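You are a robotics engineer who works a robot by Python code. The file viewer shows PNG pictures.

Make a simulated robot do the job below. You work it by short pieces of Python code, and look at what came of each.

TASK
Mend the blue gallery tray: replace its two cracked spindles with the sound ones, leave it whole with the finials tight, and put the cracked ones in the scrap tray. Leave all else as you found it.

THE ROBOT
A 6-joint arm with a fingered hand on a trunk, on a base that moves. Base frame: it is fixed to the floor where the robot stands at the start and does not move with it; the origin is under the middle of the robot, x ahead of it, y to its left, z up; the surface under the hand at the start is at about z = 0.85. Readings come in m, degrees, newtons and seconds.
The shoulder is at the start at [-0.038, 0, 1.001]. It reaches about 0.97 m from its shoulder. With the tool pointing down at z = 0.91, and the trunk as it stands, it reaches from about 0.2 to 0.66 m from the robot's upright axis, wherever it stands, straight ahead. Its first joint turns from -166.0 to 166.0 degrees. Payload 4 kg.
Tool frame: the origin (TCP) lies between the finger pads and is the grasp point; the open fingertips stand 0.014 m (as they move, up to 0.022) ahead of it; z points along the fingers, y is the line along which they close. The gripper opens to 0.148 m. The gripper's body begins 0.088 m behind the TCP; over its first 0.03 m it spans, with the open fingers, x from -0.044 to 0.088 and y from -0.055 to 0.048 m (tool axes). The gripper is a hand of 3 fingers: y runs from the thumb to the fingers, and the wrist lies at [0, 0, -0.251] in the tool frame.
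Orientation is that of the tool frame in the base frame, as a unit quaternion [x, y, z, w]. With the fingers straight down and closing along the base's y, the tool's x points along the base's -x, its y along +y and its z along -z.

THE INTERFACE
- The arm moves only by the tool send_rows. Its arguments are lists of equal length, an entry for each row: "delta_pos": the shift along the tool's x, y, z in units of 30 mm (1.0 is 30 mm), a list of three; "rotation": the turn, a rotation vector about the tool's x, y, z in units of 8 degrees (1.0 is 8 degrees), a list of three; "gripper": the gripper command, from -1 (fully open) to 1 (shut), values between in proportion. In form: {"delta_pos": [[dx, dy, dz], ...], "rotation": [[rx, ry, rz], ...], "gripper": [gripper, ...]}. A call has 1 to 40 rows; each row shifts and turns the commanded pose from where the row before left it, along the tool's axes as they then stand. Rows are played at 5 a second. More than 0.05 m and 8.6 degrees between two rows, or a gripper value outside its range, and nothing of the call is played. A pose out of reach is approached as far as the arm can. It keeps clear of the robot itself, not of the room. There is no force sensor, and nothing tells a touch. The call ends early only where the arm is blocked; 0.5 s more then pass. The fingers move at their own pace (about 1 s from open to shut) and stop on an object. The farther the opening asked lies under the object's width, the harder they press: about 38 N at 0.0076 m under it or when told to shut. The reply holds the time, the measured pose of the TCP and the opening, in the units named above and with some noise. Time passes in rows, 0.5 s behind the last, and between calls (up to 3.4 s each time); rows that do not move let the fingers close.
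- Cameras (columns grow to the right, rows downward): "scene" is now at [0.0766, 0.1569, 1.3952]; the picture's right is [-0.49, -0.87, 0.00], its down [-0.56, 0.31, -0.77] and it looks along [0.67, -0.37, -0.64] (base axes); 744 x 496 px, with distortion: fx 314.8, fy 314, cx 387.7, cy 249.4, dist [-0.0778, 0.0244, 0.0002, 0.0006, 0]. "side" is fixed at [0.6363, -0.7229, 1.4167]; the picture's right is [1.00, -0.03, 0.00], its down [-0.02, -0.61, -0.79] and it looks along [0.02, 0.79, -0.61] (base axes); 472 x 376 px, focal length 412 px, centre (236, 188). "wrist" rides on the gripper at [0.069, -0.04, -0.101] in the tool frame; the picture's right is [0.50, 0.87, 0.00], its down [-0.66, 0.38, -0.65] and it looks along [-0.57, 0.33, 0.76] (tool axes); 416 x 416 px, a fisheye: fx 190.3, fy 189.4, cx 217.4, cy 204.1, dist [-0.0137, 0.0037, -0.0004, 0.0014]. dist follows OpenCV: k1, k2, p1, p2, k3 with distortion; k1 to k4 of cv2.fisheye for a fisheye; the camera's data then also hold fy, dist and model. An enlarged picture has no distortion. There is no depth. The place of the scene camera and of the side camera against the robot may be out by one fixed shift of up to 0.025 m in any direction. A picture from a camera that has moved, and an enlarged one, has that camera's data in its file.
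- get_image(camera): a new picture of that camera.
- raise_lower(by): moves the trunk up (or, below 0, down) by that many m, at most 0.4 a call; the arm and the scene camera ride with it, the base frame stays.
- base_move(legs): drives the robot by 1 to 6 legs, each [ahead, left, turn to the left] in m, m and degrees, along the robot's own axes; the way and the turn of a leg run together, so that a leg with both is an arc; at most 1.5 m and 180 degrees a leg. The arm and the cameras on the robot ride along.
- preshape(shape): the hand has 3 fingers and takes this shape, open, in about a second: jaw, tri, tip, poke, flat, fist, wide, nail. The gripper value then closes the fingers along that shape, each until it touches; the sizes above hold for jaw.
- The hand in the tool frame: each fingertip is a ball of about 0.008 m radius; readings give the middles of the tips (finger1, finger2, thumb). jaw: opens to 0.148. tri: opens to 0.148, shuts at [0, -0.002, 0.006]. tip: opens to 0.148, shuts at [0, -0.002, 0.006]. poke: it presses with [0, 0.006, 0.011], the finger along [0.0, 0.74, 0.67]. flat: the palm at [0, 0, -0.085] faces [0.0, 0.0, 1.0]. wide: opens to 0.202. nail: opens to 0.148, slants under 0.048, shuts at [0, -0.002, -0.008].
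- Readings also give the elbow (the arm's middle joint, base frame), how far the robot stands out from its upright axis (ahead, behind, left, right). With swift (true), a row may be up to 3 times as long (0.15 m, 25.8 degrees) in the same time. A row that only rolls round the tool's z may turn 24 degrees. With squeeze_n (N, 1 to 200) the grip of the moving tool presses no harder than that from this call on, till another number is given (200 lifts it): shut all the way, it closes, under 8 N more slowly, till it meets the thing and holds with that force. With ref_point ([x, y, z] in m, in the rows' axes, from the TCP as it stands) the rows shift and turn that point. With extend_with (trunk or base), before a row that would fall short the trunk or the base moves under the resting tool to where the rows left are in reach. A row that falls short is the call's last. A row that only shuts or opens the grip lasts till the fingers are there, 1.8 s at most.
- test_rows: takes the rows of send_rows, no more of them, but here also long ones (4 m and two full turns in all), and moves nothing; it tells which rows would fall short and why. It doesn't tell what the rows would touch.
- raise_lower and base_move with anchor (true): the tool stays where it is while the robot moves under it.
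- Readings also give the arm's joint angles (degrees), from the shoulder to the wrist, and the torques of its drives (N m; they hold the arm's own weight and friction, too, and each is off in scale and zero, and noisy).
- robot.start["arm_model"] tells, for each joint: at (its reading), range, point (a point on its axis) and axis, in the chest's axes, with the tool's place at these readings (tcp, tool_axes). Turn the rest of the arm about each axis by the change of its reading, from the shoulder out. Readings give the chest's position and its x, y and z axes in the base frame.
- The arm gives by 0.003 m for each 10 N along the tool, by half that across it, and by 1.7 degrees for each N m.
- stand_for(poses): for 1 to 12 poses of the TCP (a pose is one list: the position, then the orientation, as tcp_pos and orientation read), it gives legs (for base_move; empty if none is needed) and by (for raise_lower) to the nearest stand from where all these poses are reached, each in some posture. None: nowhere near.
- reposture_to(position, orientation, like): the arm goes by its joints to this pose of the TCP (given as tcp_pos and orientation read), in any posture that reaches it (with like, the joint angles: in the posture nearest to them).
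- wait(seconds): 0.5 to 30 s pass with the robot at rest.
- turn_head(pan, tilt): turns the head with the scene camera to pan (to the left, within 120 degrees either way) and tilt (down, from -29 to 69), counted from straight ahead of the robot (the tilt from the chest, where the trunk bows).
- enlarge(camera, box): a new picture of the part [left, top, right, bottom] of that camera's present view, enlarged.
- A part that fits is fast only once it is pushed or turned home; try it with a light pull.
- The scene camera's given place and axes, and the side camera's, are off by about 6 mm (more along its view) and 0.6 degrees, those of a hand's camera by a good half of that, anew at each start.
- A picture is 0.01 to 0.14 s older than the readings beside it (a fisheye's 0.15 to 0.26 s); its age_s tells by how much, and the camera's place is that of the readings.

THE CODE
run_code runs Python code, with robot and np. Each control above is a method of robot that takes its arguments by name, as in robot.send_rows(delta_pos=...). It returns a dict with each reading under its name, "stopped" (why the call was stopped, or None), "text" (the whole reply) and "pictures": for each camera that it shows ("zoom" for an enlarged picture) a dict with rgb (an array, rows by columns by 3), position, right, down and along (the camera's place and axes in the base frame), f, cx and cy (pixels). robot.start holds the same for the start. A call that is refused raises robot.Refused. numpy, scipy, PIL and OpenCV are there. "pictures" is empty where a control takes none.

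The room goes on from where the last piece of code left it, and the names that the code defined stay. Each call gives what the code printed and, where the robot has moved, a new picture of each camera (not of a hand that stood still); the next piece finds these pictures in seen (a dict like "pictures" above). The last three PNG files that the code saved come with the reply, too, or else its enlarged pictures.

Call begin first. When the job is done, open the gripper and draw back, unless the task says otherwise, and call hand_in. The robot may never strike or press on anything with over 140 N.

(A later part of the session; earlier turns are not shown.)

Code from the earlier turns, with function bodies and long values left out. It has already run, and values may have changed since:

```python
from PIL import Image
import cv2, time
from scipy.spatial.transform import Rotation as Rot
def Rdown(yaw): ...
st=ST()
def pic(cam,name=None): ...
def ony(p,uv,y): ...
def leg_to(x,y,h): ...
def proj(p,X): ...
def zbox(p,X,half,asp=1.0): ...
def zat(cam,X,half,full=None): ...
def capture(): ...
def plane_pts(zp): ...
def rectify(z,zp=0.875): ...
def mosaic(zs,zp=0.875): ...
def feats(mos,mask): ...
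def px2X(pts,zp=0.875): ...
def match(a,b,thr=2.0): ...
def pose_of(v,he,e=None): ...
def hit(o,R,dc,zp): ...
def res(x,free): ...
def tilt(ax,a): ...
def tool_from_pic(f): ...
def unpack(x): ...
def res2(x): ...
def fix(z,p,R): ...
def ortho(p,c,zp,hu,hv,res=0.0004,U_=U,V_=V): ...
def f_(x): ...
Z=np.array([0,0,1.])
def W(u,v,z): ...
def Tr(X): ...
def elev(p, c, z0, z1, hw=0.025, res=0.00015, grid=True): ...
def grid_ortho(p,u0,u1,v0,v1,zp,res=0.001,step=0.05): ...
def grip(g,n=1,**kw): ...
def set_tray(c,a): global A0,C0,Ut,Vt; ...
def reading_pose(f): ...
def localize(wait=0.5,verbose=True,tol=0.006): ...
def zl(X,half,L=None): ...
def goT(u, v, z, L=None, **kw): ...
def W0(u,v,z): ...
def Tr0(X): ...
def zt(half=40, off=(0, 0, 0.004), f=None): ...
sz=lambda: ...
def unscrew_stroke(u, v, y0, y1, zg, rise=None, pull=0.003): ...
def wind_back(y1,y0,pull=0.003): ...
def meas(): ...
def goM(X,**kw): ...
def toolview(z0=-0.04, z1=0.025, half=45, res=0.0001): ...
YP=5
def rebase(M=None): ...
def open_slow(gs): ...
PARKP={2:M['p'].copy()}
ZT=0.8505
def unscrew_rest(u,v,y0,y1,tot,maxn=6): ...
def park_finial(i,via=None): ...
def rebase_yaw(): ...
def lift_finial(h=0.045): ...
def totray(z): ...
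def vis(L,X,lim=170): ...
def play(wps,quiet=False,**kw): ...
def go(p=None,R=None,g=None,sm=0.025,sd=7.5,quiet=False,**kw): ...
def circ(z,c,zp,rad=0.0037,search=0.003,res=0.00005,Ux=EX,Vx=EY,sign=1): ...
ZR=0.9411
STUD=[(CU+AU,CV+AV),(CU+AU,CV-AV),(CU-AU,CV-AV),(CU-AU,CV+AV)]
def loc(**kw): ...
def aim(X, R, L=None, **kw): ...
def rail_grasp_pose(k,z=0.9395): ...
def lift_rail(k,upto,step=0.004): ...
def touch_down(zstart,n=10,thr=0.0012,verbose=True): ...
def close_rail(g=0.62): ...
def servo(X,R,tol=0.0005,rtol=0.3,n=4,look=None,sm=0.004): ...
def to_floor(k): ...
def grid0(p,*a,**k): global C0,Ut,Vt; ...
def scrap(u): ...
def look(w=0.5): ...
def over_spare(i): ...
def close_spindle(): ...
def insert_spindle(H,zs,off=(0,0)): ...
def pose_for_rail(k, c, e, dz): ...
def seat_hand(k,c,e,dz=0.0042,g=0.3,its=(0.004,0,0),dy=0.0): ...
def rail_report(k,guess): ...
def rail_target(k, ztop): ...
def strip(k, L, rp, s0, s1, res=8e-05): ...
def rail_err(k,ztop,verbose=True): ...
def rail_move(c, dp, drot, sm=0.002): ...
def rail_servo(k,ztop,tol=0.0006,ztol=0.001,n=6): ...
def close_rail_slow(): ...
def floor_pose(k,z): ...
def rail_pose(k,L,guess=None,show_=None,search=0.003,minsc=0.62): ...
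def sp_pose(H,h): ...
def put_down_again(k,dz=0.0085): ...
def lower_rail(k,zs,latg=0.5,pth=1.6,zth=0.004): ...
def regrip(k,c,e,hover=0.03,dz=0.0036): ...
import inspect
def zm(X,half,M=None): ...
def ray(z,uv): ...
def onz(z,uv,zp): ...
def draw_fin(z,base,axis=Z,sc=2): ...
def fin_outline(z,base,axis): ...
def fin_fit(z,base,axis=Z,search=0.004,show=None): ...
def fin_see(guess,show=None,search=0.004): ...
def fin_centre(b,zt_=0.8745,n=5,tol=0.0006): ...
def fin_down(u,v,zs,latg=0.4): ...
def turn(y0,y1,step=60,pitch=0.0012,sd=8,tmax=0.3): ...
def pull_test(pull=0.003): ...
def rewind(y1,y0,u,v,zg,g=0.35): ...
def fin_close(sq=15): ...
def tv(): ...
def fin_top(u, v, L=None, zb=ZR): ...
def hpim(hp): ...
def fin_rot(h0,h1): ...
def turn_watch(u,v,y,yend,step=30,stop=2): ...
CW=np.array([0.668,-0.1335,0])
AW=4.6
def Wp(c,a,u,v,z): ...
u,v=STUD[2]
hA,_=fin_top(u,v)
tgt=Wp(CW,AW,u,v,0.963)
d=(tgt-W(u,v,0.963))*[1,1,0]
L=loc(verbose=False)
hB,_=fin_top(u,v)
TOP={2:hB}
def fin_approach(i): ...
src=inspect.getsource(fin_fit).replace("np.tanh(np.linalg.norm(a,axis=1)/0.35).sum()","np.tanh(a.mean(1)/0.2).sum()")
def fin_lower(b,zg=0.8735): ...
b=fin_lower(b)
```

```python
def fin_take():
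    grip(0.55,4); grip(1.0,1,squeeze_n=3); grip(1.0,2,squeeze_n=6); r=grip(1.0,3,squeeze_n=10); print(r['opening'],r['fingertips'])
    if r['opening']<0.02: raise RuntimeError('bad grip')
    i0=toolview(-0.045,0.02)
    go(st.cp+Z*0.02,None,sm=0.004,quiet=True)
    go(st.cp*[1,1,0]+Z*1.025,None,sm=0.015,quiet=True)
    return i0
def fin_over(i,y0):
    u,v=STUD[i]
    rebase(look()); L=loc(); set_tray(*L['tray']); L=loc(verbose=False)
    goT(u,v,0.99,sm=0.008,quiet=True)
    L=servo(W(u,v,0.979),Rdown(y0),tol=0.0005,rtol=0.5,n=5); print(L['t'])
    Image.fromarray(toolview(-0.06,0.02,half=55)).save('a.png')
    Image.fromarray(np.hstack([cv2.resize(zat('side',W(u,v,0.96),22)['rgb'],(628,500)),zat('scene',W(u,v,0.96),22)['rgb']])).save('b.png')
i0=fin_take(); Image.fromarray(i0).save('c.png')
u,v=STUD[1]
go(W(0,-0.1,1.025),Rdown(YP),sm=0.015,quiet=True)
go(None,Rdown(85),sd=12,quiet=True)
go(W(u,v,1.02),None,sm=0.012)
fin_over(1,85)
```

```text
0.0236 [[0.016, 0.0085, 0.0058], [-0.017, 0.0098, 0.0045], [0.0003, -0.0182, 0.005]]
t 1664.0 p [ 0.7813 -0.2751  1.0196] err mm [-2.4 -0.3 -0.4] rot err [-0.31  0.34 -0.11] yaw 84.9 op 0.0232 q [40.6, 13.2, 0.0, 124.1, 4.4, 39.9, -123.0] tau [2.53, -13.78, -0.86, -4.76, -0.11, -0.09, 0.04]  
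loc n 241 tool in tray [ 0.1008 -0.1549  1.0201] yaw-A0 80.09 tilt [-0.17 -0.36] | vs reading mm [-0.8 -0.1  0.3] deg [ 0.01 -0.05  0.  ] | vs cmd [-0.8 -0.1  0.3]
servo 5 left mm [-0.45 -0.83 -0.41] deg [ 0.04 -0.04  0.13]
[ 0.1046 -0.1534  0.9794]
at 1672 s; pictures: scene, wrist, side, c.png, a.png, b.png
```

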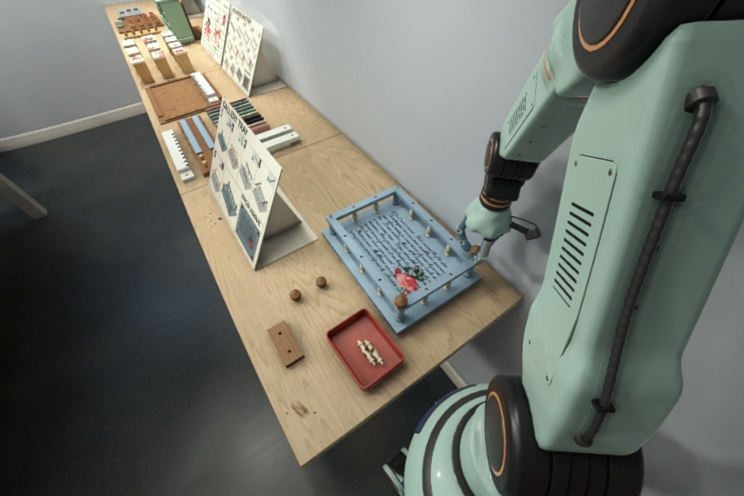

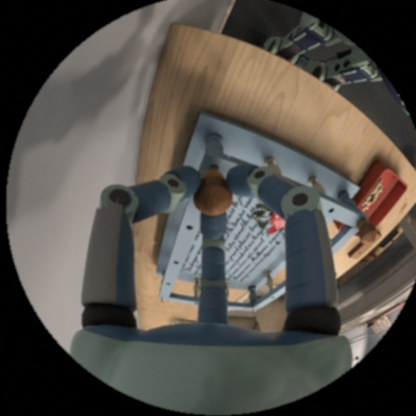

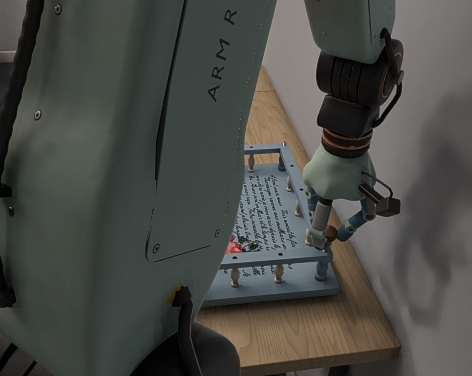

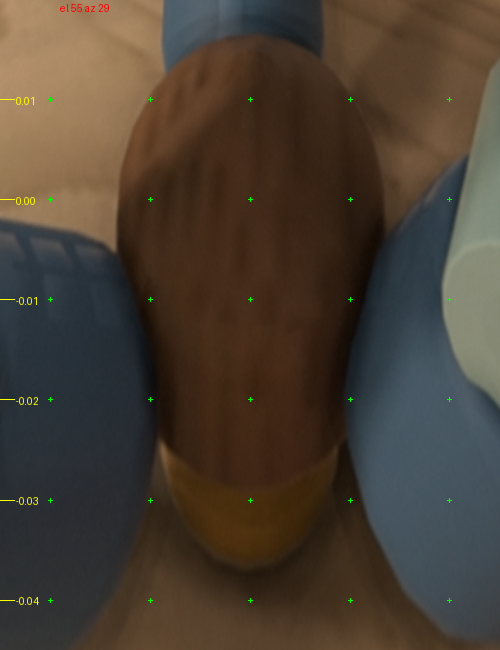

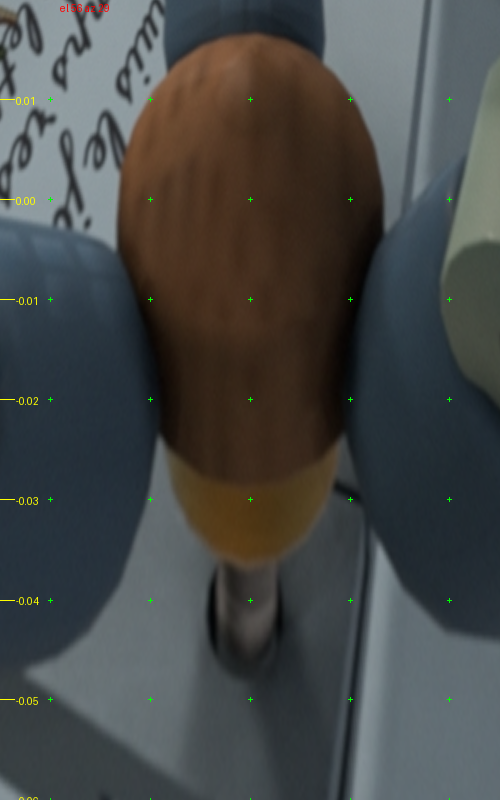

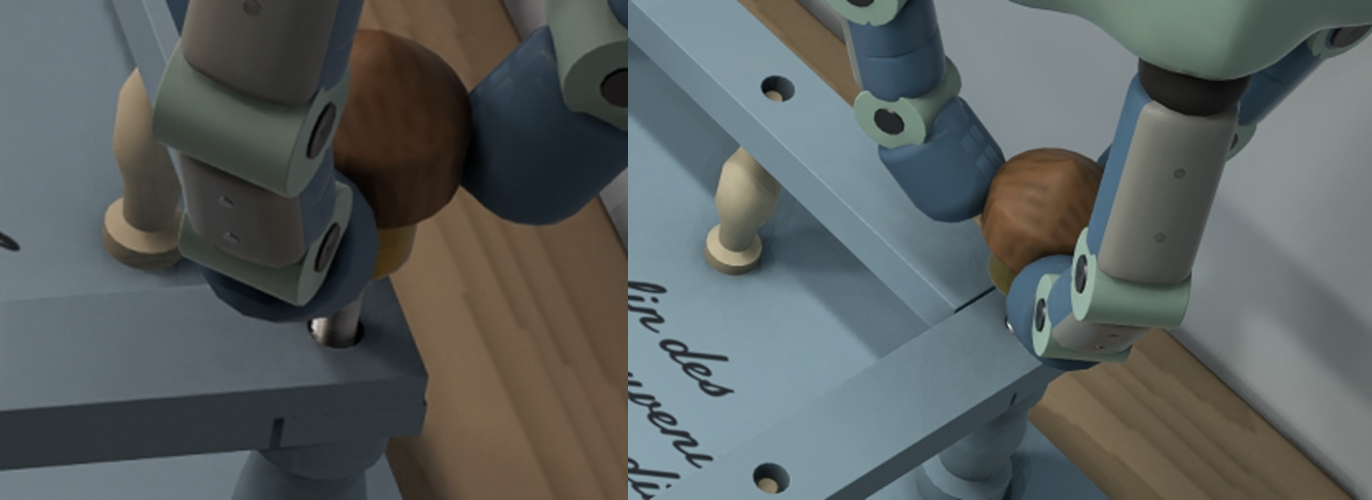

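```python
ims=fin_down(u,v,[0.9765,0.974,0.972,0.970,0.968,0.9665,0.965])
Image.fromarray(np.hstack(ims[1:])).save('a.png')
Image.fromarray(zat('side',W(u,v,0.96),22)['rgb']).resize((944,752),Image.BICUBIC).save('b.png')
```

```text
z 0.9765 tool [-0.53  1.47  0.18] vs cmd [1.  0.8 0.4] tips z [0.0062, 0.0046, 0.0059] op 0.0232 [2.8, -14.72, -0.76, -3.72, -0.01, 0.11, 0.02]
z 0.9740 tool [0.25 0.34 0.8 ] vs cmd [1.6 0.3 1.2] tips z [0.0062, 0.0046, 0.0059] op 0.0232 [2.63, -14.62, -1.04, -4.06, 0.01, 0.1, 0.04]
z 0.9720 tool [ 0.32 -0.79 -0.98] vs cmd [ 1.8 -0.8  0.2] tips z [0.0062, 0.0046, 0.0059] op 0.0233 [2.77, -14.76, -0.93, -4.05, -0.06, 0.07, 0.02]
z 0.9700 tool [ 0.82 -1.17  1.01] vs cmd [ 2.3 -1.4  1.2] tips z [0.0062, 0.0046, 0.0059] op 0.0233 [2.55, -14.58, -0.98, -4.14, -0.06, -0.03, 0.03]
z 0.9680 tool [-0.27 -0.41 -1.21] vs cmd [ 1.5 -1.2 -0. ] tips z [0.0062, 0.0056, 0.0058] op 0.023 [2.22, -14.93, -1.2, -4.35, 0.11, -0.23, 0.06]
z 0.9665 tool [-0.21 -0.44  0.53] vs cmd [ 1.6 -1.4  0.5] tips z [0.0062, 0.0056, 0.0058] op 0.023 [2.33, -15.02, -0.93, -4.73, 0.16, -0.21, 0.03]
z 0.9650 tool [-0.27 -0.23  1.72] vs cmd [ 1.5 -1.4  2.3] tips z [0.0062, 0.0056, 0.0058] op 0.0231 [1.73, -14.53, -1.03, -4.41, 0.31, -0.44, 0.13]
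at 1682 s; pictures: scene, wrist, side, a.png, b.png
```

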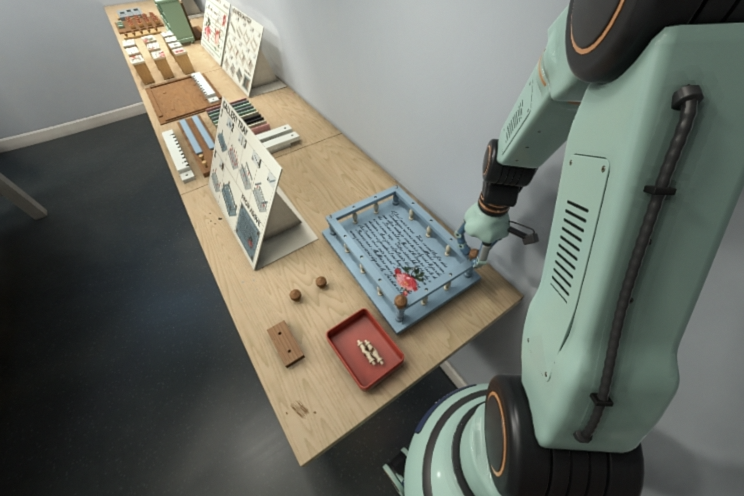

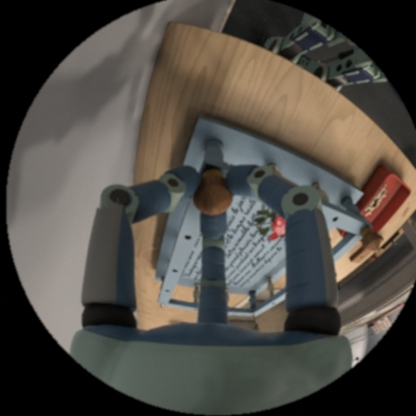

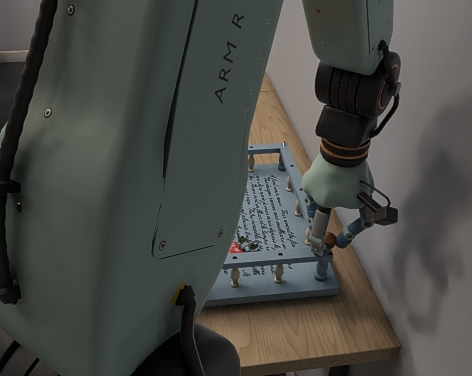

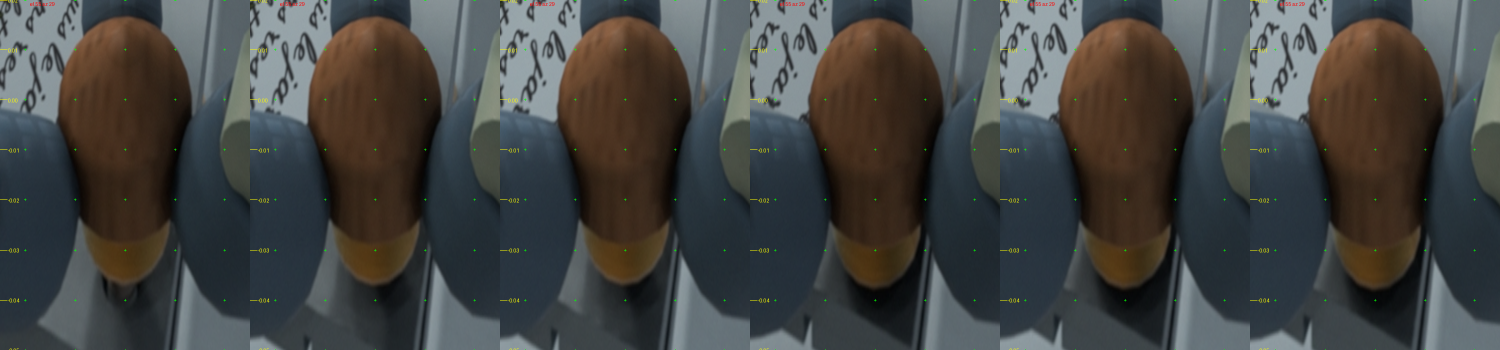

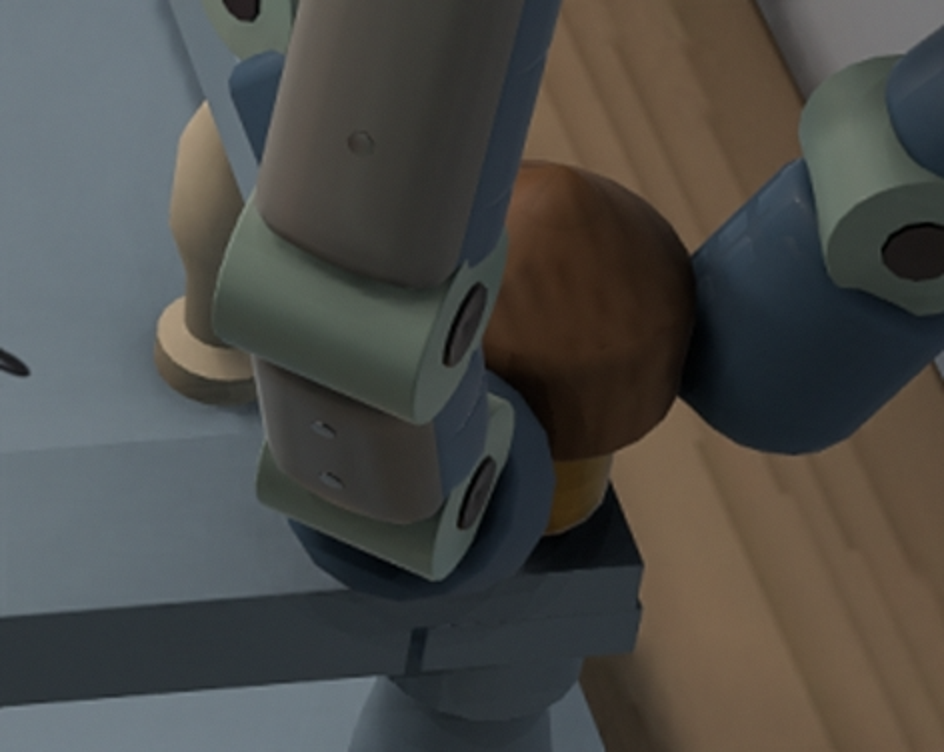

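```python
go(st.cp+Z*0.0012,None,sm=0.001,quiet=True)
L=loc(verbose=False); h0,_=fin_top(u,v,zb=0.9445)
y,t7=turn(85,-135,step=55); L=loc(verbose=False); h1,_=fin_top(u,v,zb=0.9438); print(fin_rot(h0,h1))
im=pull_test(); Image.fromarray(im).save('a.png')
```

```text
(yaw,tau7,lag,z,op) [(30, 0.08, -0.1, np.float64(0.967), 0.0229), (-25, 0.02, 0.0, np.float64(0.9671), 0.023), (-80, 0.11, 0.1, np.float64(0.9658), 0.0232), (-135, 0.06, 0.0, np.float64(0.9656), 0.0235)]
(np.int64(142), 0.81, 0.15)
   at [ 0.1044 -0.154   0.9663] pulled dz mm 0.55 tray [ 0.6683 -0.1296] 4.87
at 1694 s; pictures: scene, wrist, side, a.png
```

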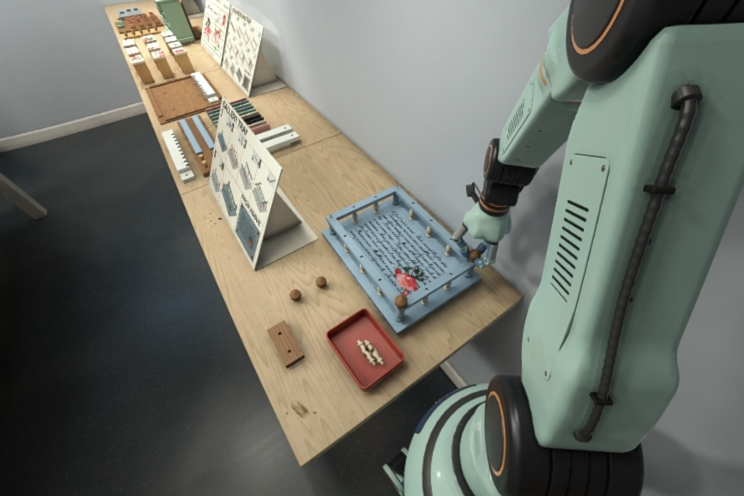

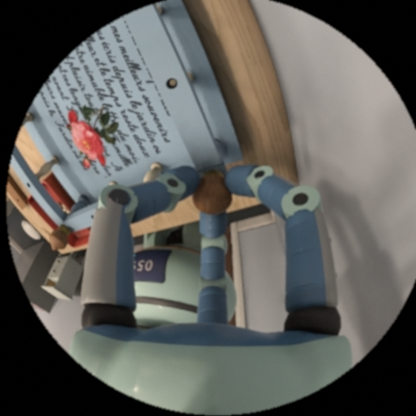

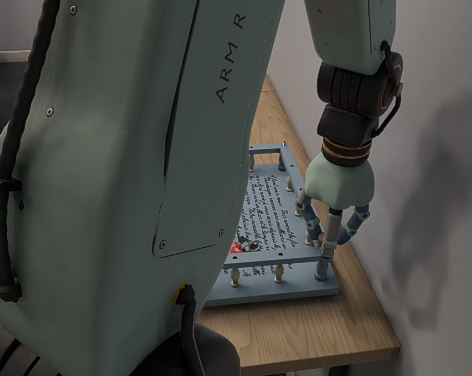

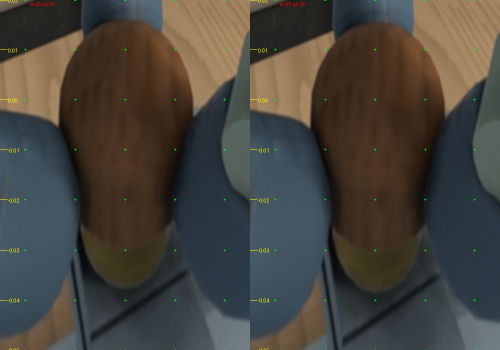

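```python
def zfoot(tot): return ZR+max(0,0.0034-tot*0.0012/360)
def free_stroke(u,v,ynow,y0,y1,tot,step=55,sq=14):
    if st.op<0.018: raise RuntimeError('grip lost')
    rewind(ynow,y0,u,v,zfoot(tot)+0.0215); fin_close(sq)
    L=localize(verbose=False) or meas(); hp=fin_top(u,v,L,zb=zfoot(tot))[0]
    y=y0; log=[]; hard=False
    while y>y1+1:
        d=min(step,y-y1); r=play([(st.cp-Z*0.0012*d/360,Rdown(y-d),None,0.01,8)],quiet=True); y-=d
        L=localize(verbose=False) or meas(); h=fin_top(u,v,L,zb=zfoot(tot))[0]; a,s1,s2=fin_rot(hp,h); hp=h; tot-=a
        log.append((round(y),int(a),s1,r['joint torques'][6],st.op))
        if st.op<0.02 or r['joint torques'][6]>0.13 or -a<0.8*d: hard=True; break
    print('   (yaw,turned,score,tau7,op)',log,'total',tot)
    return y,tot,hard
tot=218; y=-135
for k in range(3):
    y,tot,hard=free_stroke(u,v,y,85,-135,tot)
    if hard: break
print(y,tot,hard,st.L['tray'])
Image.fromarray(tv()).save('a.png')
```

```text
servo 1 left mm [-0.57  0.55  0.36] deg [ 0.52 -0.21  0.07]
   (yaw,turned,score,tau7,op) [(30, -52, 0.64, 0.07, 0.0239), (-25, -56, 0.78, 0.13, 0.0238), (-80, -54, 0.8, 0.03, 0.0235), (-135, -56, 0.79, 0.07, 0.0234)] total 436
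servo 0 left mm [ 0.35 -0.14  0.1 ] deg [ 0.43 -0.36 -0.05]
   (yaw,turned,score,tau7,op) [(30, -54, 0.83, -0.01, 0.023), (-25, -56, 0.83, 0.05, 0.0229), (-80, -54, 0.81, 0.03, 0.0226), (-135, -56, 0.78, 0.04, 0.0226)] total 656
servo 2 left mm [ 0.03  0.16 -0.09] deg [ 0.6  -0.27  0.09]
   (yaw,turned,score,tau7,op) [(30, -52, 0.77, 0.03, 0.0216), (-25, -56, 0.79, 0.01, 0.022), (-80, -54, 0.75, -0.03, 0.0213), (-135, -56, 0.72, 0.01, 0.0217)] total 874
-135 874 False (array([ 0.6688, -0.1292]), np.float64(4.916016708589044))
at 1759 s; pictures: scene, wrist, side, a.png
```

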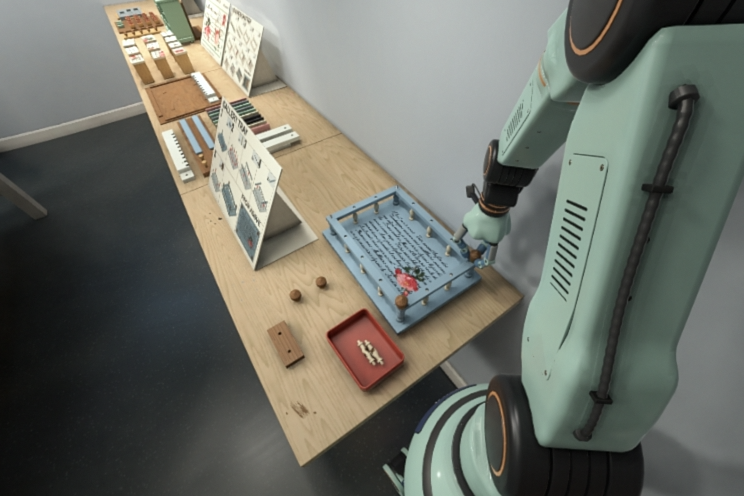

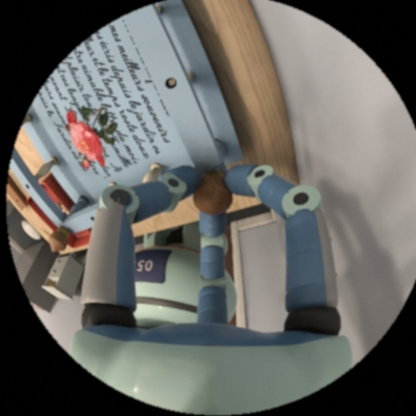

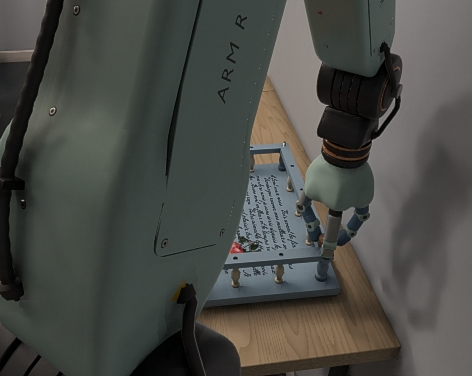

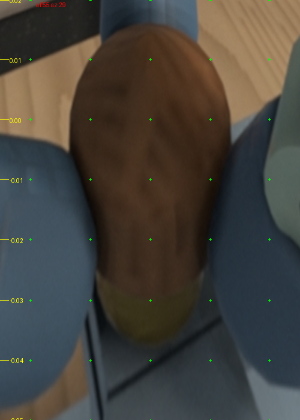

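```python
def snug(u,v,ynow,y0,y1,tot,sq=20,maxlag=17,tmax=0.27):
    if st.op<0.018: raise RuntimeError('grip lost')
    rewind(ynow,y0,u,v,zfoot(tot)+0.0213); fin_close(sq)
    L=localize(verbose=False) or meas(); hp=fin_top(u,v,L)[0]; hk=hp; ak=0; yk=y0
    y=y0; log=[]; lag=0; t7=0; turned=0; step=20; done=False
    while y>y1+1:
        d=min(step,y-y1); r=play([(st.cp-Z*0.0012*d/360*(step==20),Rdown(y-d),None,0.01,6)],quiet=True); y-=d
        L=localize(verbose=False) or meas(); h=fin_top(u,v,L)[0]; a,s1,s2=fin_rot(hk,h); turned=ak-a
        if yk-y>=55: hk=h; ak=turned; yk=y
        lag=(y0-y)-turned; t7=r['joint torques'][6]
        log.append((round(y),int(turned),int(lag),s1,t7,st.op))
        if t7>0.12 or lag>6: step=10
        if st.op<0.019 or t7>tmax or lag>maxlag or s1<0.45: done=True; break
    for l in log: print('   yaw %d turned %d lag %d score %.2f tau7 %.2f op %.4f'%l)
    if done and st.op>0.018: play([(None,Rdown(y+min(lag,15)*0.6),None,0.01,6)],quiet=True); y+=min(lag,15)*0.6
    print('   total',tot+turned)
    return y,tot+turned,done
y,tot,done=snug(u,v,y,85,-135,tot); print(y,tot,done)
Image.fromarray(tv()).save('a.png')
```

```text
servo 1 left mm [-0.7   0.47  0.65] deg [ 0.48 -0.41  0.12]
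   yaw 65 turned 18 lag 2 score 0.91 tau7 -0.02 op 0.0235
   yaw 45 turned 40 lag 0 score 0.84 tau7 0.13 op 0.0235
   yaw 35 turned 50 lag 0 score 0.85 tau7 0.05 op 0.0235
   yaw 25 turned 58 lag 2 score 0.80 tau7 0.07 op 0.0232
   yaw 15 turned 68 lag 2 score 0.85 tau7 0.08 op 0.0232
   yaw 5 turned 78 lag 2 score 0.84 tau7 -0.01 op 0.0232
   yaw -5 turned 88 lag 2 score 0.79 tau7 0.03 op 0.0232
   yaw -15 turned 98 lag 2 score 0.82 tau7 0.06 op 0.0232
   yaw -25 turned 108 lag 2 score 0.84 tau7 0.08 op 0.0231
   yaw -35 turned 118 lag 2 score 0.75 tau7 0.11 op 0.0234
   yaw -45 turned 128 lag 2 score 0.94 tau7 0.03 op 0.0234
   yaw -55 turned 138 lag 2 score 0.93 tau7 0.08 op 0.0234
   yaw -65 turned 148 lag 2 score 0.92 tau7 0.09 op 0.0231
   yaw -75 turned 158 lag 2 score 0.88 tau7 0.03 op 0.0231
   yaw -85 turned 168 lag 2 score 0.86 tau7 0.04 op 0.0227
   yaw -95 turned 178 lag 2 score 0.84 tau7 0.09 op 0.0228
   yaw -105 turned 188 lag 2 score 0.85 tau7 0.06 op 0.0229
   yaw -115 turned 198 lag 2 score 0.83 tau7 0.06 op 0.0228
   yaw -125 turned 208 lag 2 score 0.78 tau7 0.15 op 0.0229
   yaw -135 turned 214 lag 6 score 0.71 tau7 0.11 op 0.0228
   total 1088
-135 1088 False
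at 1798 s; pictures: scene, wrist, side, a.png
```

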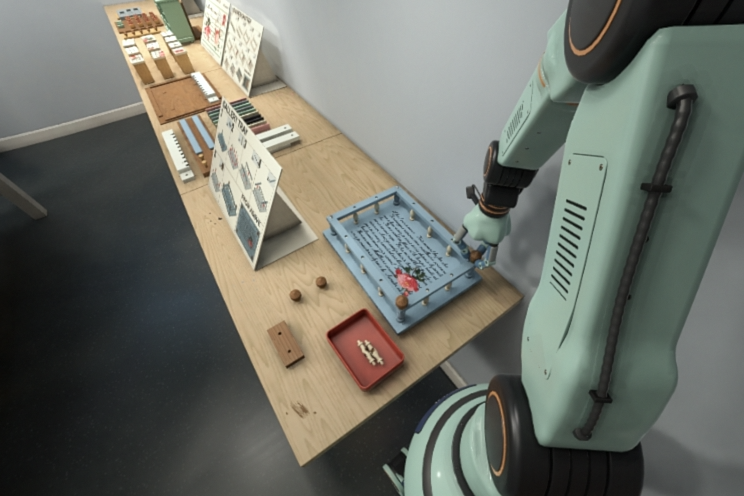

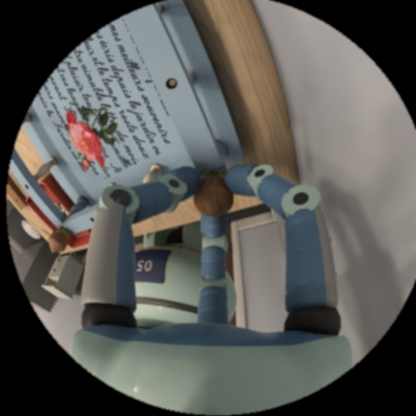

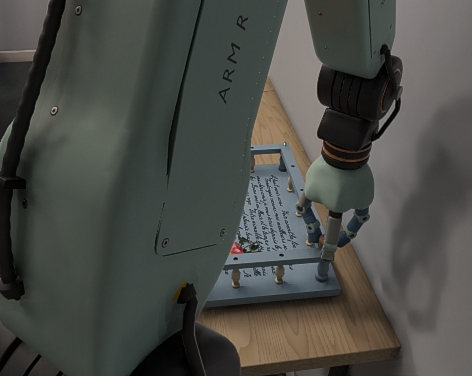

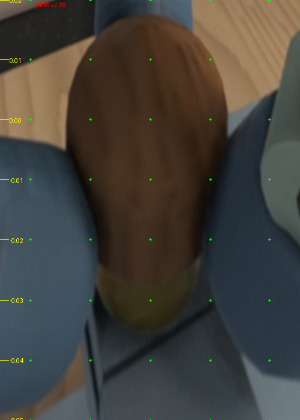

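```python
y,tot,done=snug(u,v,y,0,-135,tot,sq=22); print(y,tot,done)
Image.fromarray(tv()).save('a.png')
```

```text
servo 2 left mm [ 0.16  0.49 -0.17] deg [ 0.25 -0.13  0.11]
   yaw -20 turned 10 lag 10 score 0.73 tau7 0.14 op 0.0213
   yaw -30 turned 22 lag 8 score 0.74 tau7 0.16 op 0.0218
   yaw -40 turned 36 lag 4 score 0.66 tau7 0.15 op 0.0212
   yaw -50 turned 46 lag 4 score 0.62 tau7 0.22 op 0.0212
   yaw -60 turned 54 lag 6 score 0.72 tau7 0.24 op 0.0214
   yaw -70 turned 62 lag 8 score 0.92 tau7 0.27 op 0.0214
   yaw -80 turned 70 lag 10 score 0.90 tau7 0.27 op 0.0215
   yaw -90 turned 76 lag 14 score 0.85 tau7 0.32 op 0.0215
   total 1164
-81.6 1164 True
at 1824 s; pictures: scene, wrist, side, a.png
```

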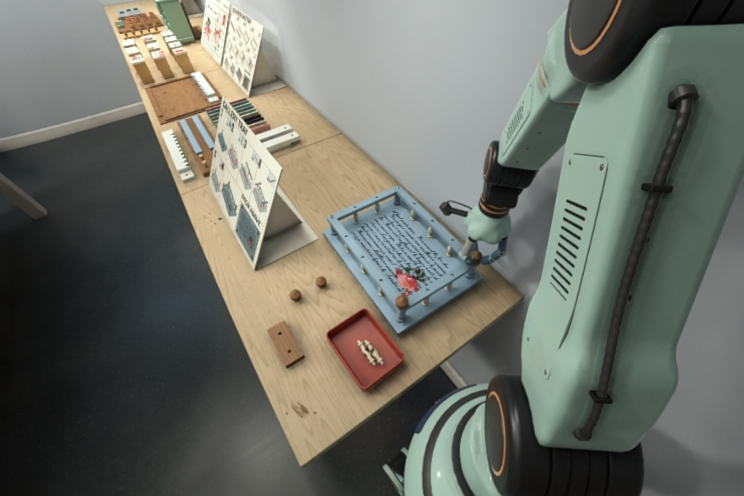

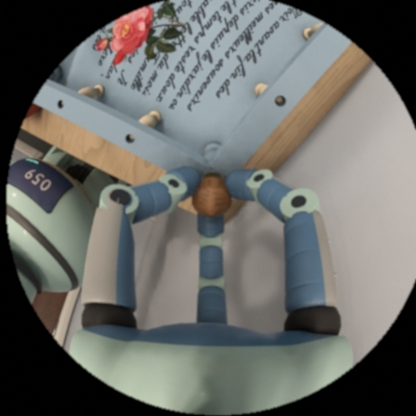

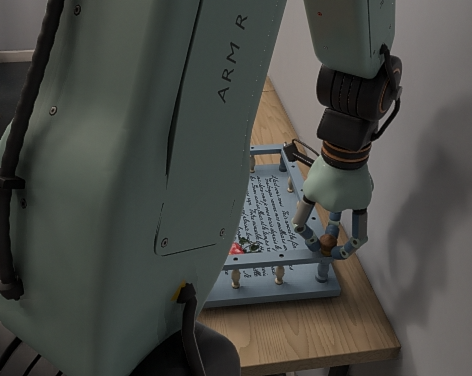

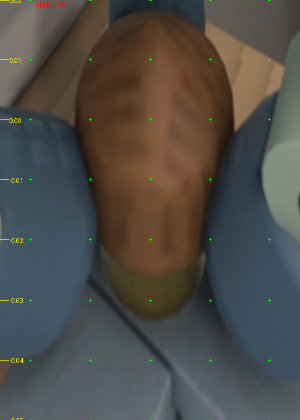

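```python
open_slow([0.7,0.6,0.5,0.4,0.38,0.38]); L=loc(); set_tray(*L['tray']); L=loc(verbose=False)
TOP[1],_=fin_top(u,v); Image.fromarray(elev(zl(W(u,v,0.95),50),W(u,v,0),0.915,0.985,res=0.0001)).save('b.png')
go(st.cp+Z*0.06,None,sm=0.008,quiet=True)
go(W(0,-0.1,1.03),None,sm=0.015,quiet=True)
b=fin_approach(0)
b=fin_lower(b)
```

```text
loc n 507 tool in tray [ 0.1038 -0.1537  0.9625] yaw-A0 -86.28 tilt [-0.36 -0.13] | vs reading mm [0.4 1.3 0.4] deg [ 0.07 -0.07  0.15] | vs cmd [-0.2  1.1  0.3]
yaw rebased -0.04
   finial from TCP mm [  2.73   0.37 -53.02] score 78 at [ 0.4593 -0.1086  0.8505] tilt [-0.26 -0.31]
   finial from TCP mm [  0.82   1.82 -37.99] score 64 at [ 0.4615 -0.1086  0.8505] tilt [-0.23 -0.33]
   finial from TCP mm [ -1.17  -1.18 -24.73] score 63 at [ 0.4597 -0.1085  0.8505] tilt [0.   0.22]
   finial from TCP mm [ -0.75  -0.4  -23.5 ] score 63 at [ 0.4603 -0.1084  0.8505] tilt [-0.01  0.13]
   finial from TCP mm [  0.32  -0.69 -24.01] score 60 at [ 0.4608 -0.1081  0.8505] tilt [-0.04  0.11]
at 1846 s; pictures: scene, wrist, side, b.png, a.png
```

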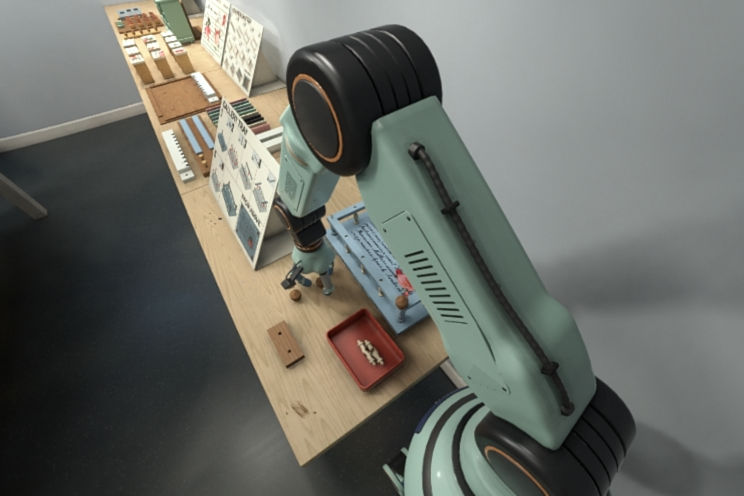

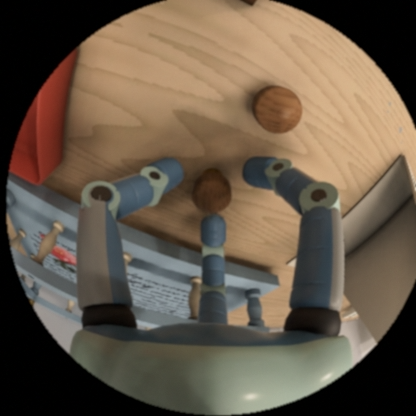

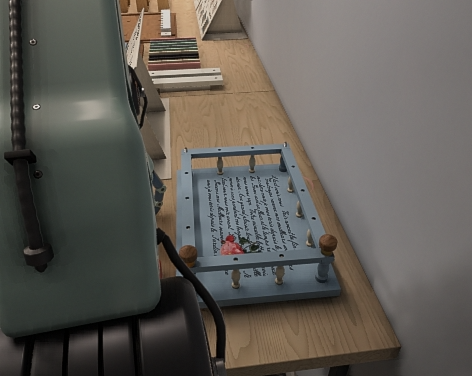

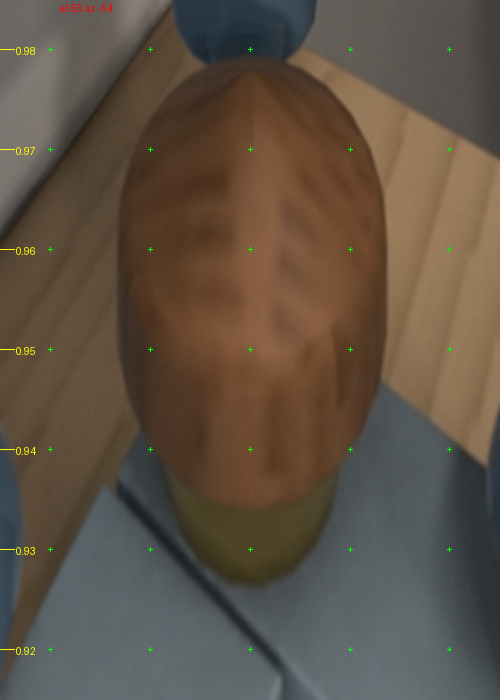

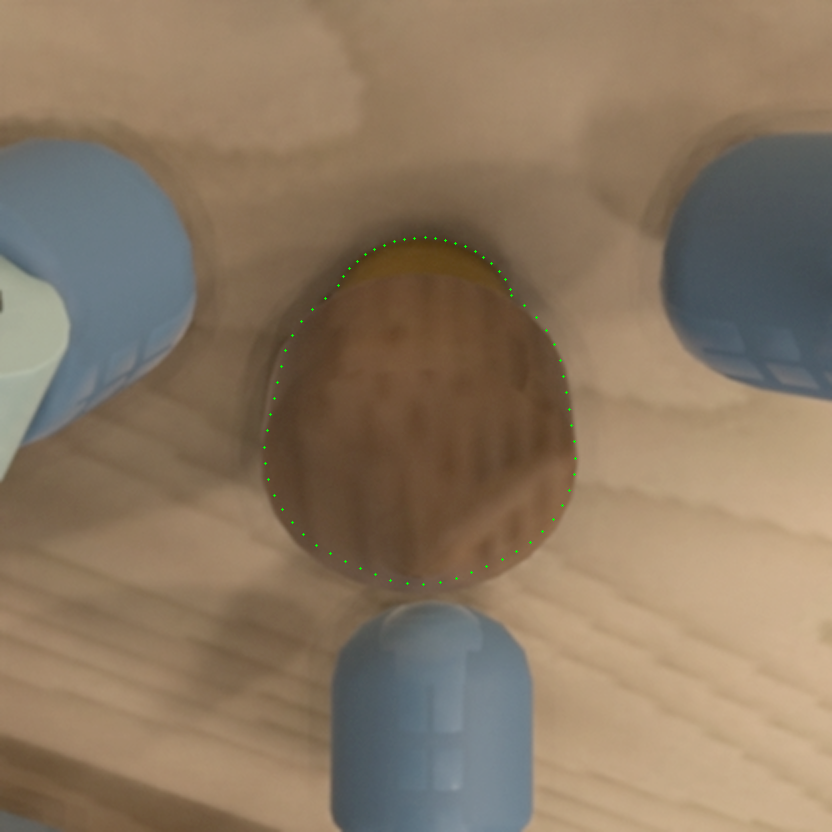

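```python
i0=fin_take(); Image.fromarray(i0).save('c.png')
u,v=STUD[0]
go(W(0,0.0,1.025),Rdown(YP),sm=0.015,quiet=True)
go(None,Rdown(85),sd=12,quiet=True)
go(W(u,v,1.02),None,sm=0.012)
fin_over(0,85)
```

```text
0.0223 [[0.0169, 0.0106, 0.005], [-0.0159, 0.0085, 0.0067], [0.0003, -0.0181, 0.0067]]
t 1861.8 p [0.7604 0.0322 1.0159] err mm [ 0.1  1.8 -4.1] rot err [-0.32  0.01 -0.03] yaw 85.0 op 0.0229 q [23.5, 50.1, 0.0, 56.7, 1.8, 69.6, -103.2] tau [2.69, -26.2, -1.0, -6.22, 0.01, -0.04, 0.05]  
loc n 591 tool in tray [0.1042 0.1542 1.0167] yaw-A0 80.30 tilt [-0.03 -0.3 ] | vs reading mm [-0.1 -1.1  0.3] deg [-0.03  0.07  0.  ] | vs cmd [-0.1 -1.1  0.4]
servo 2 left mm [ 0.48 -0.24  0.31] deg [ 0.31 -0.05  0.02]
[0.1036 0.1548 0.9787]
at 1867 s; pictures: scene, wrist, side, c.png, a.png, b.png
```

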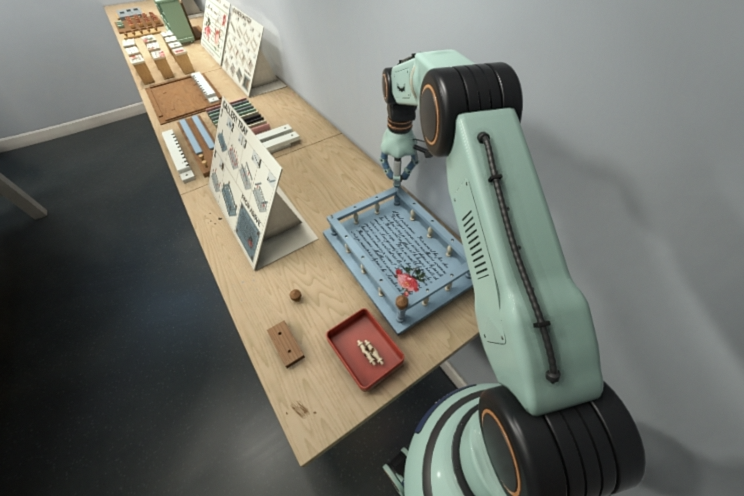

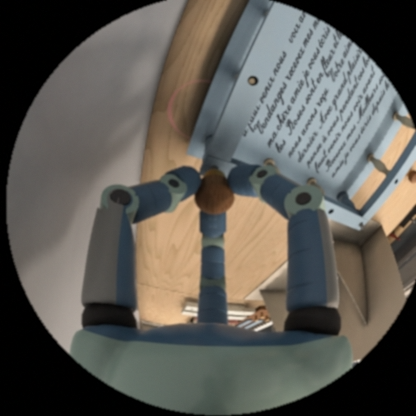

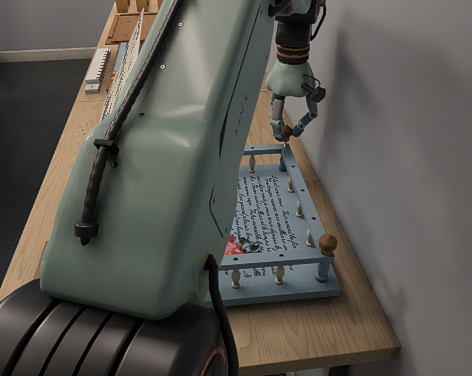

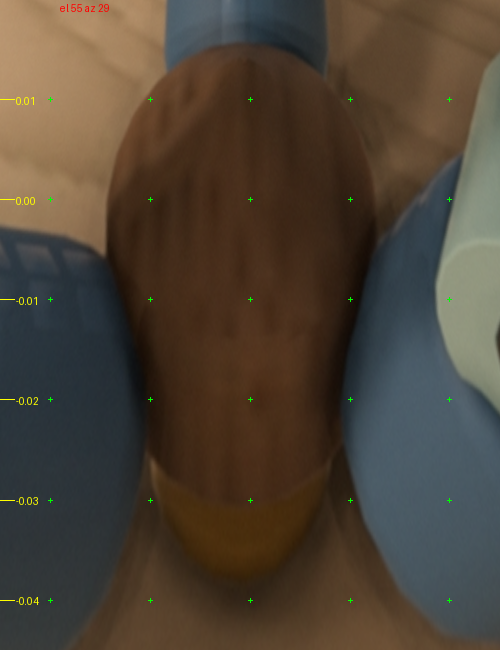

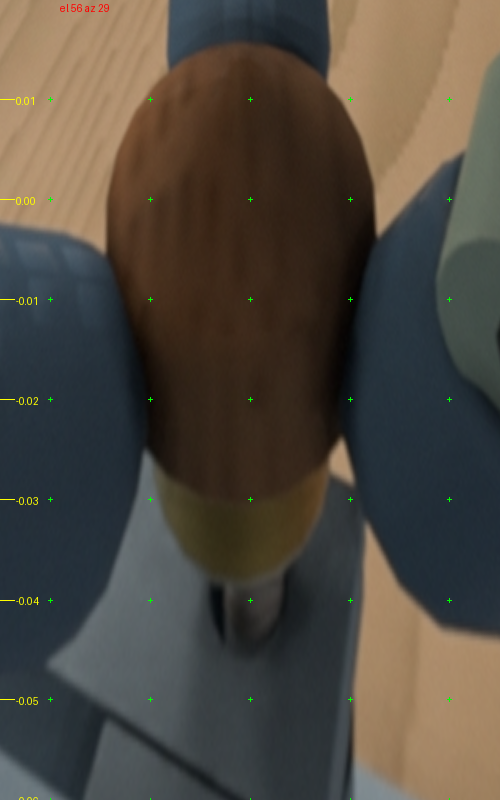

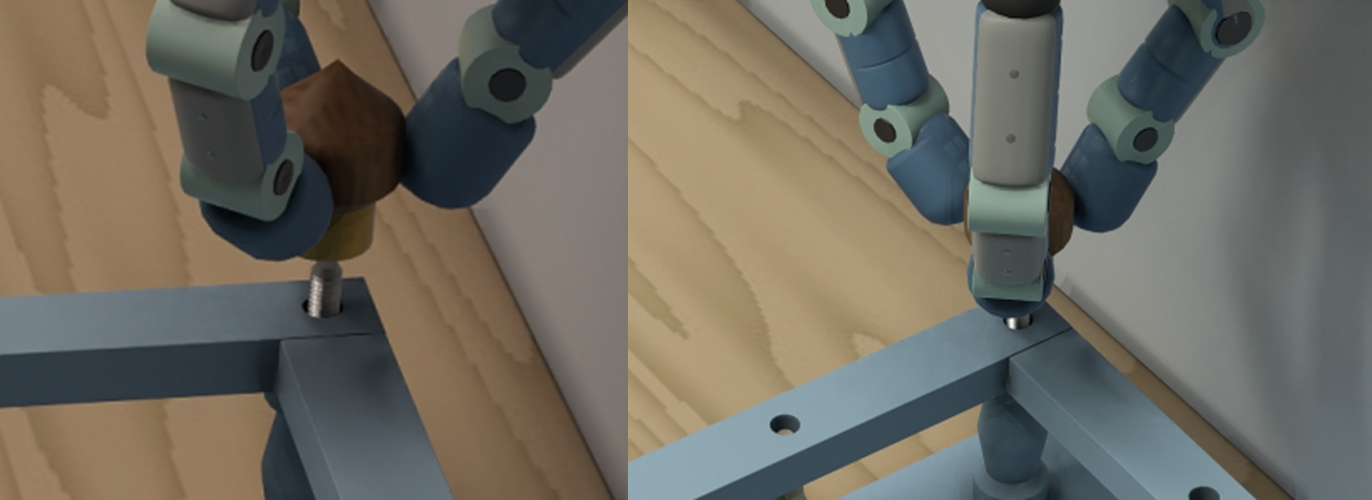

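```python
u2,v2=u+0.00085,v+0.0003
L=servo(W(u2,v2,0.978),Rdown(85),tol=0.0005,rtol=0.5,n=3)
ims=fin_down(u2,v2,[0.976,0.974,0.972,0.970,0.968,0.9668])
Image.fromarray(np.hstack(ims)).save('a.png')
Image.fromarray(zat('side',W(u,v,0.96),22)['rgb']).resize((944,752),Image.BICUBIC).save('b.png')
```

```text
servo 3 left mm [-0.14  0.07  1.02] deg [ 0.31 -0.02  0.01]
z 0.9760 tool [-0.28  1.02  0.24] vs cmd [-1.5 -0.9  0.2] tips z [0.005, 0.0056, 0.0048] op 0.0228 [2.51, -26.11, -0.84, -6.63, 0.04, 0.05, 0.05]
z 0.9740 tool [-0.19  1.09  0.  ] vs cmd [-1.4 -0.4  0.2] tips z [0.005, 0.0056, 0.0048] op 0.0228 [2.88, -26.21, -1.18, -6.31, 0.04, 0.02, 0.03]
z 0.9720 tool [ 0.15 -0.28  0.44] vs cmd [-0.9 -1.3  0.6] tips z [0.005, 0.0056, 0.0048] op 0.0228 [2.7, -25.87, -0.74, -6.79, 0.01, 0.02, 0.01]
z 0.9700 tool [-0.1  -0.72  0.11] vs cmd [-1.2 -1.8  0.7] tips z [0.005, 0.005, 0.0048] op 0.0236 [2.59, -25.86, -1.2, -6.09, 0.0, 0.34, 0.01]
z 0.9680 tool [-0.38  0.72 -0.04] vs cmd [-1.5 -0.6  0.7] tips z [0.005, 0.005, 0.0048] op 0.0232 [2.88, -26.3, -1.15, -6.17, 0.0, 0.05, 0.06]
z 0.9668 tool [-0.19  0.35 -0.07] vs cmd [-1.5 -0.7  0.6] tips z [0.005, 0.005, 0.0048] op 0.0232 [2.51, -27.19, -1.24, -6.99, 0.08, -0.24, 0.05]
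at 1879 s; pictures: scene, wrist, side, a.png, b.png
```

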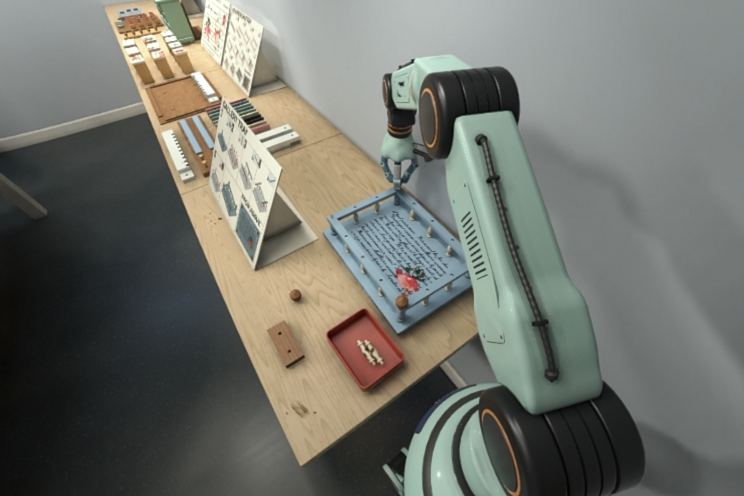

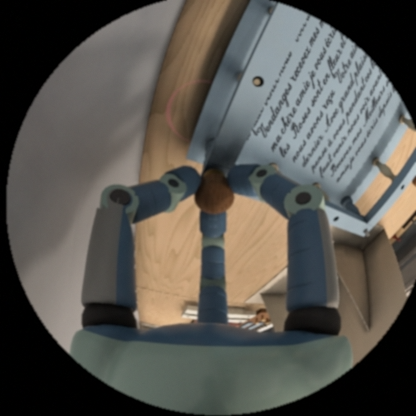

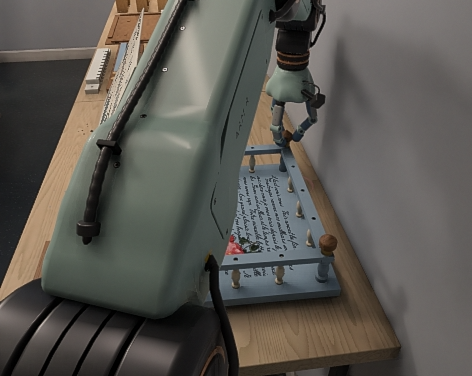

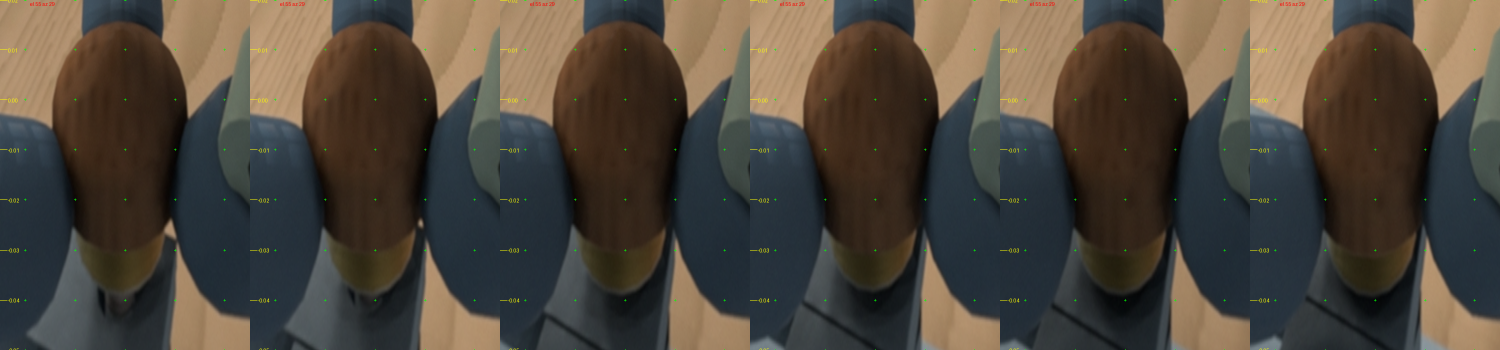

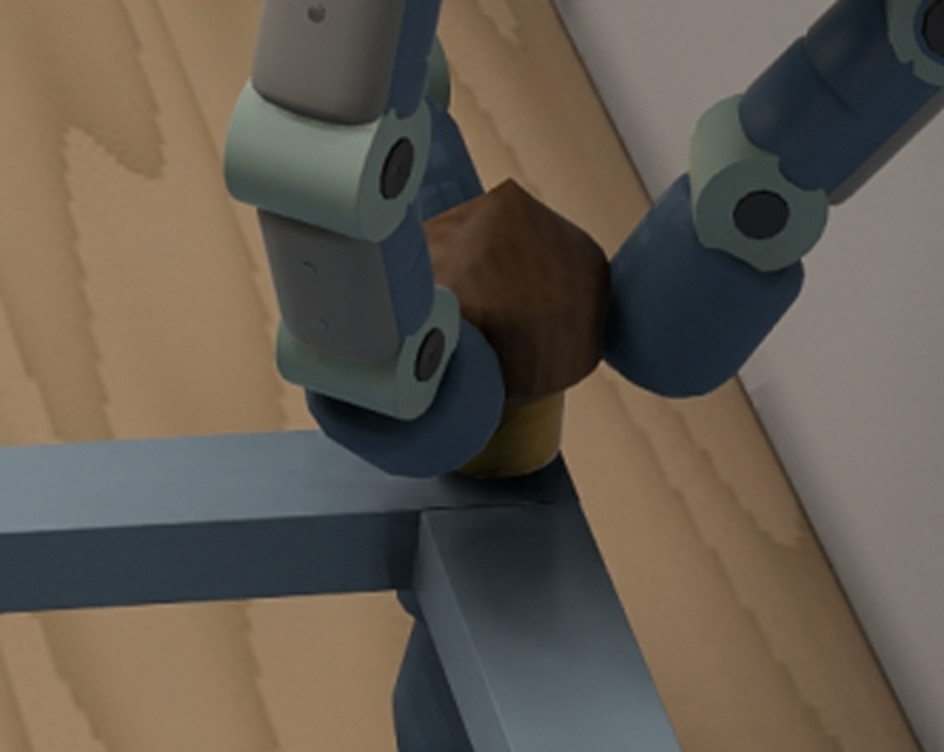

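```python
ims=fin_down(u2,v2,[0.9658])
L=st.L; h0,_=fin_top(u,v,zb=0.9445)
off=(W(u2,v2,0)-W(u,v,0)); base=st.cp-off
for k in range(4):
    y=85-55*(k+1)
    r=play([(base+Rot.from_euler('z',y-85,degrees=True).apply(off)*0.7-Z*0.0002*(k+1),Rdown(y),None,0.01,8)],quiet=True); print(y,r['joint torques'],st.op,st.p)
L=localize(verbose=False) or meas(); h1,_=fin_top(u,v,L,zb=0.9438); print(fin_rot(h0,h1))
im=pull_test(); Image.fromarray(im).save('a.png')
```

```text
z 0.9658 tool [-0.01  0.23  0.82] vs cmd [-1.3 -0.8  1.4] tips z [0.005, 0.005, 0.0048] op 0.0231 [4.03, -25.84, -0.77, -6.63, -0.38, 0.06, 0.06]
30 [3.05, -24.18, -0.78, -5.12, -0.07, 0.46, -0.01] 0.0232 [0.7617 0.0314 0.9677]
-25 [2.71, -25.48, -1.11, -6.52, 0.01, 0.14, 0.06] 0.0237 [0.7599 0.0315 0.9668]
-80 [2.6, -24.53, -0.55, -5.98, 0.01, -0.04, 0.04] 0.0229 [0.7599 0.0309 0.9668]
-135 [4.13, -26.69, -0.69, -6.92, -0.39, -0.45, 0.04] 0.0238 [0.7601 0.0314 0.966 ]
(np.int64(140), 0.83, 0.17)
   at [0.1034 0.1548 0.9662] pulled dz mm 0.59 tray [ 0.6703 -0.1304] 4.63
at 1891 s; pictures: scene, wrist, side, a.png
```

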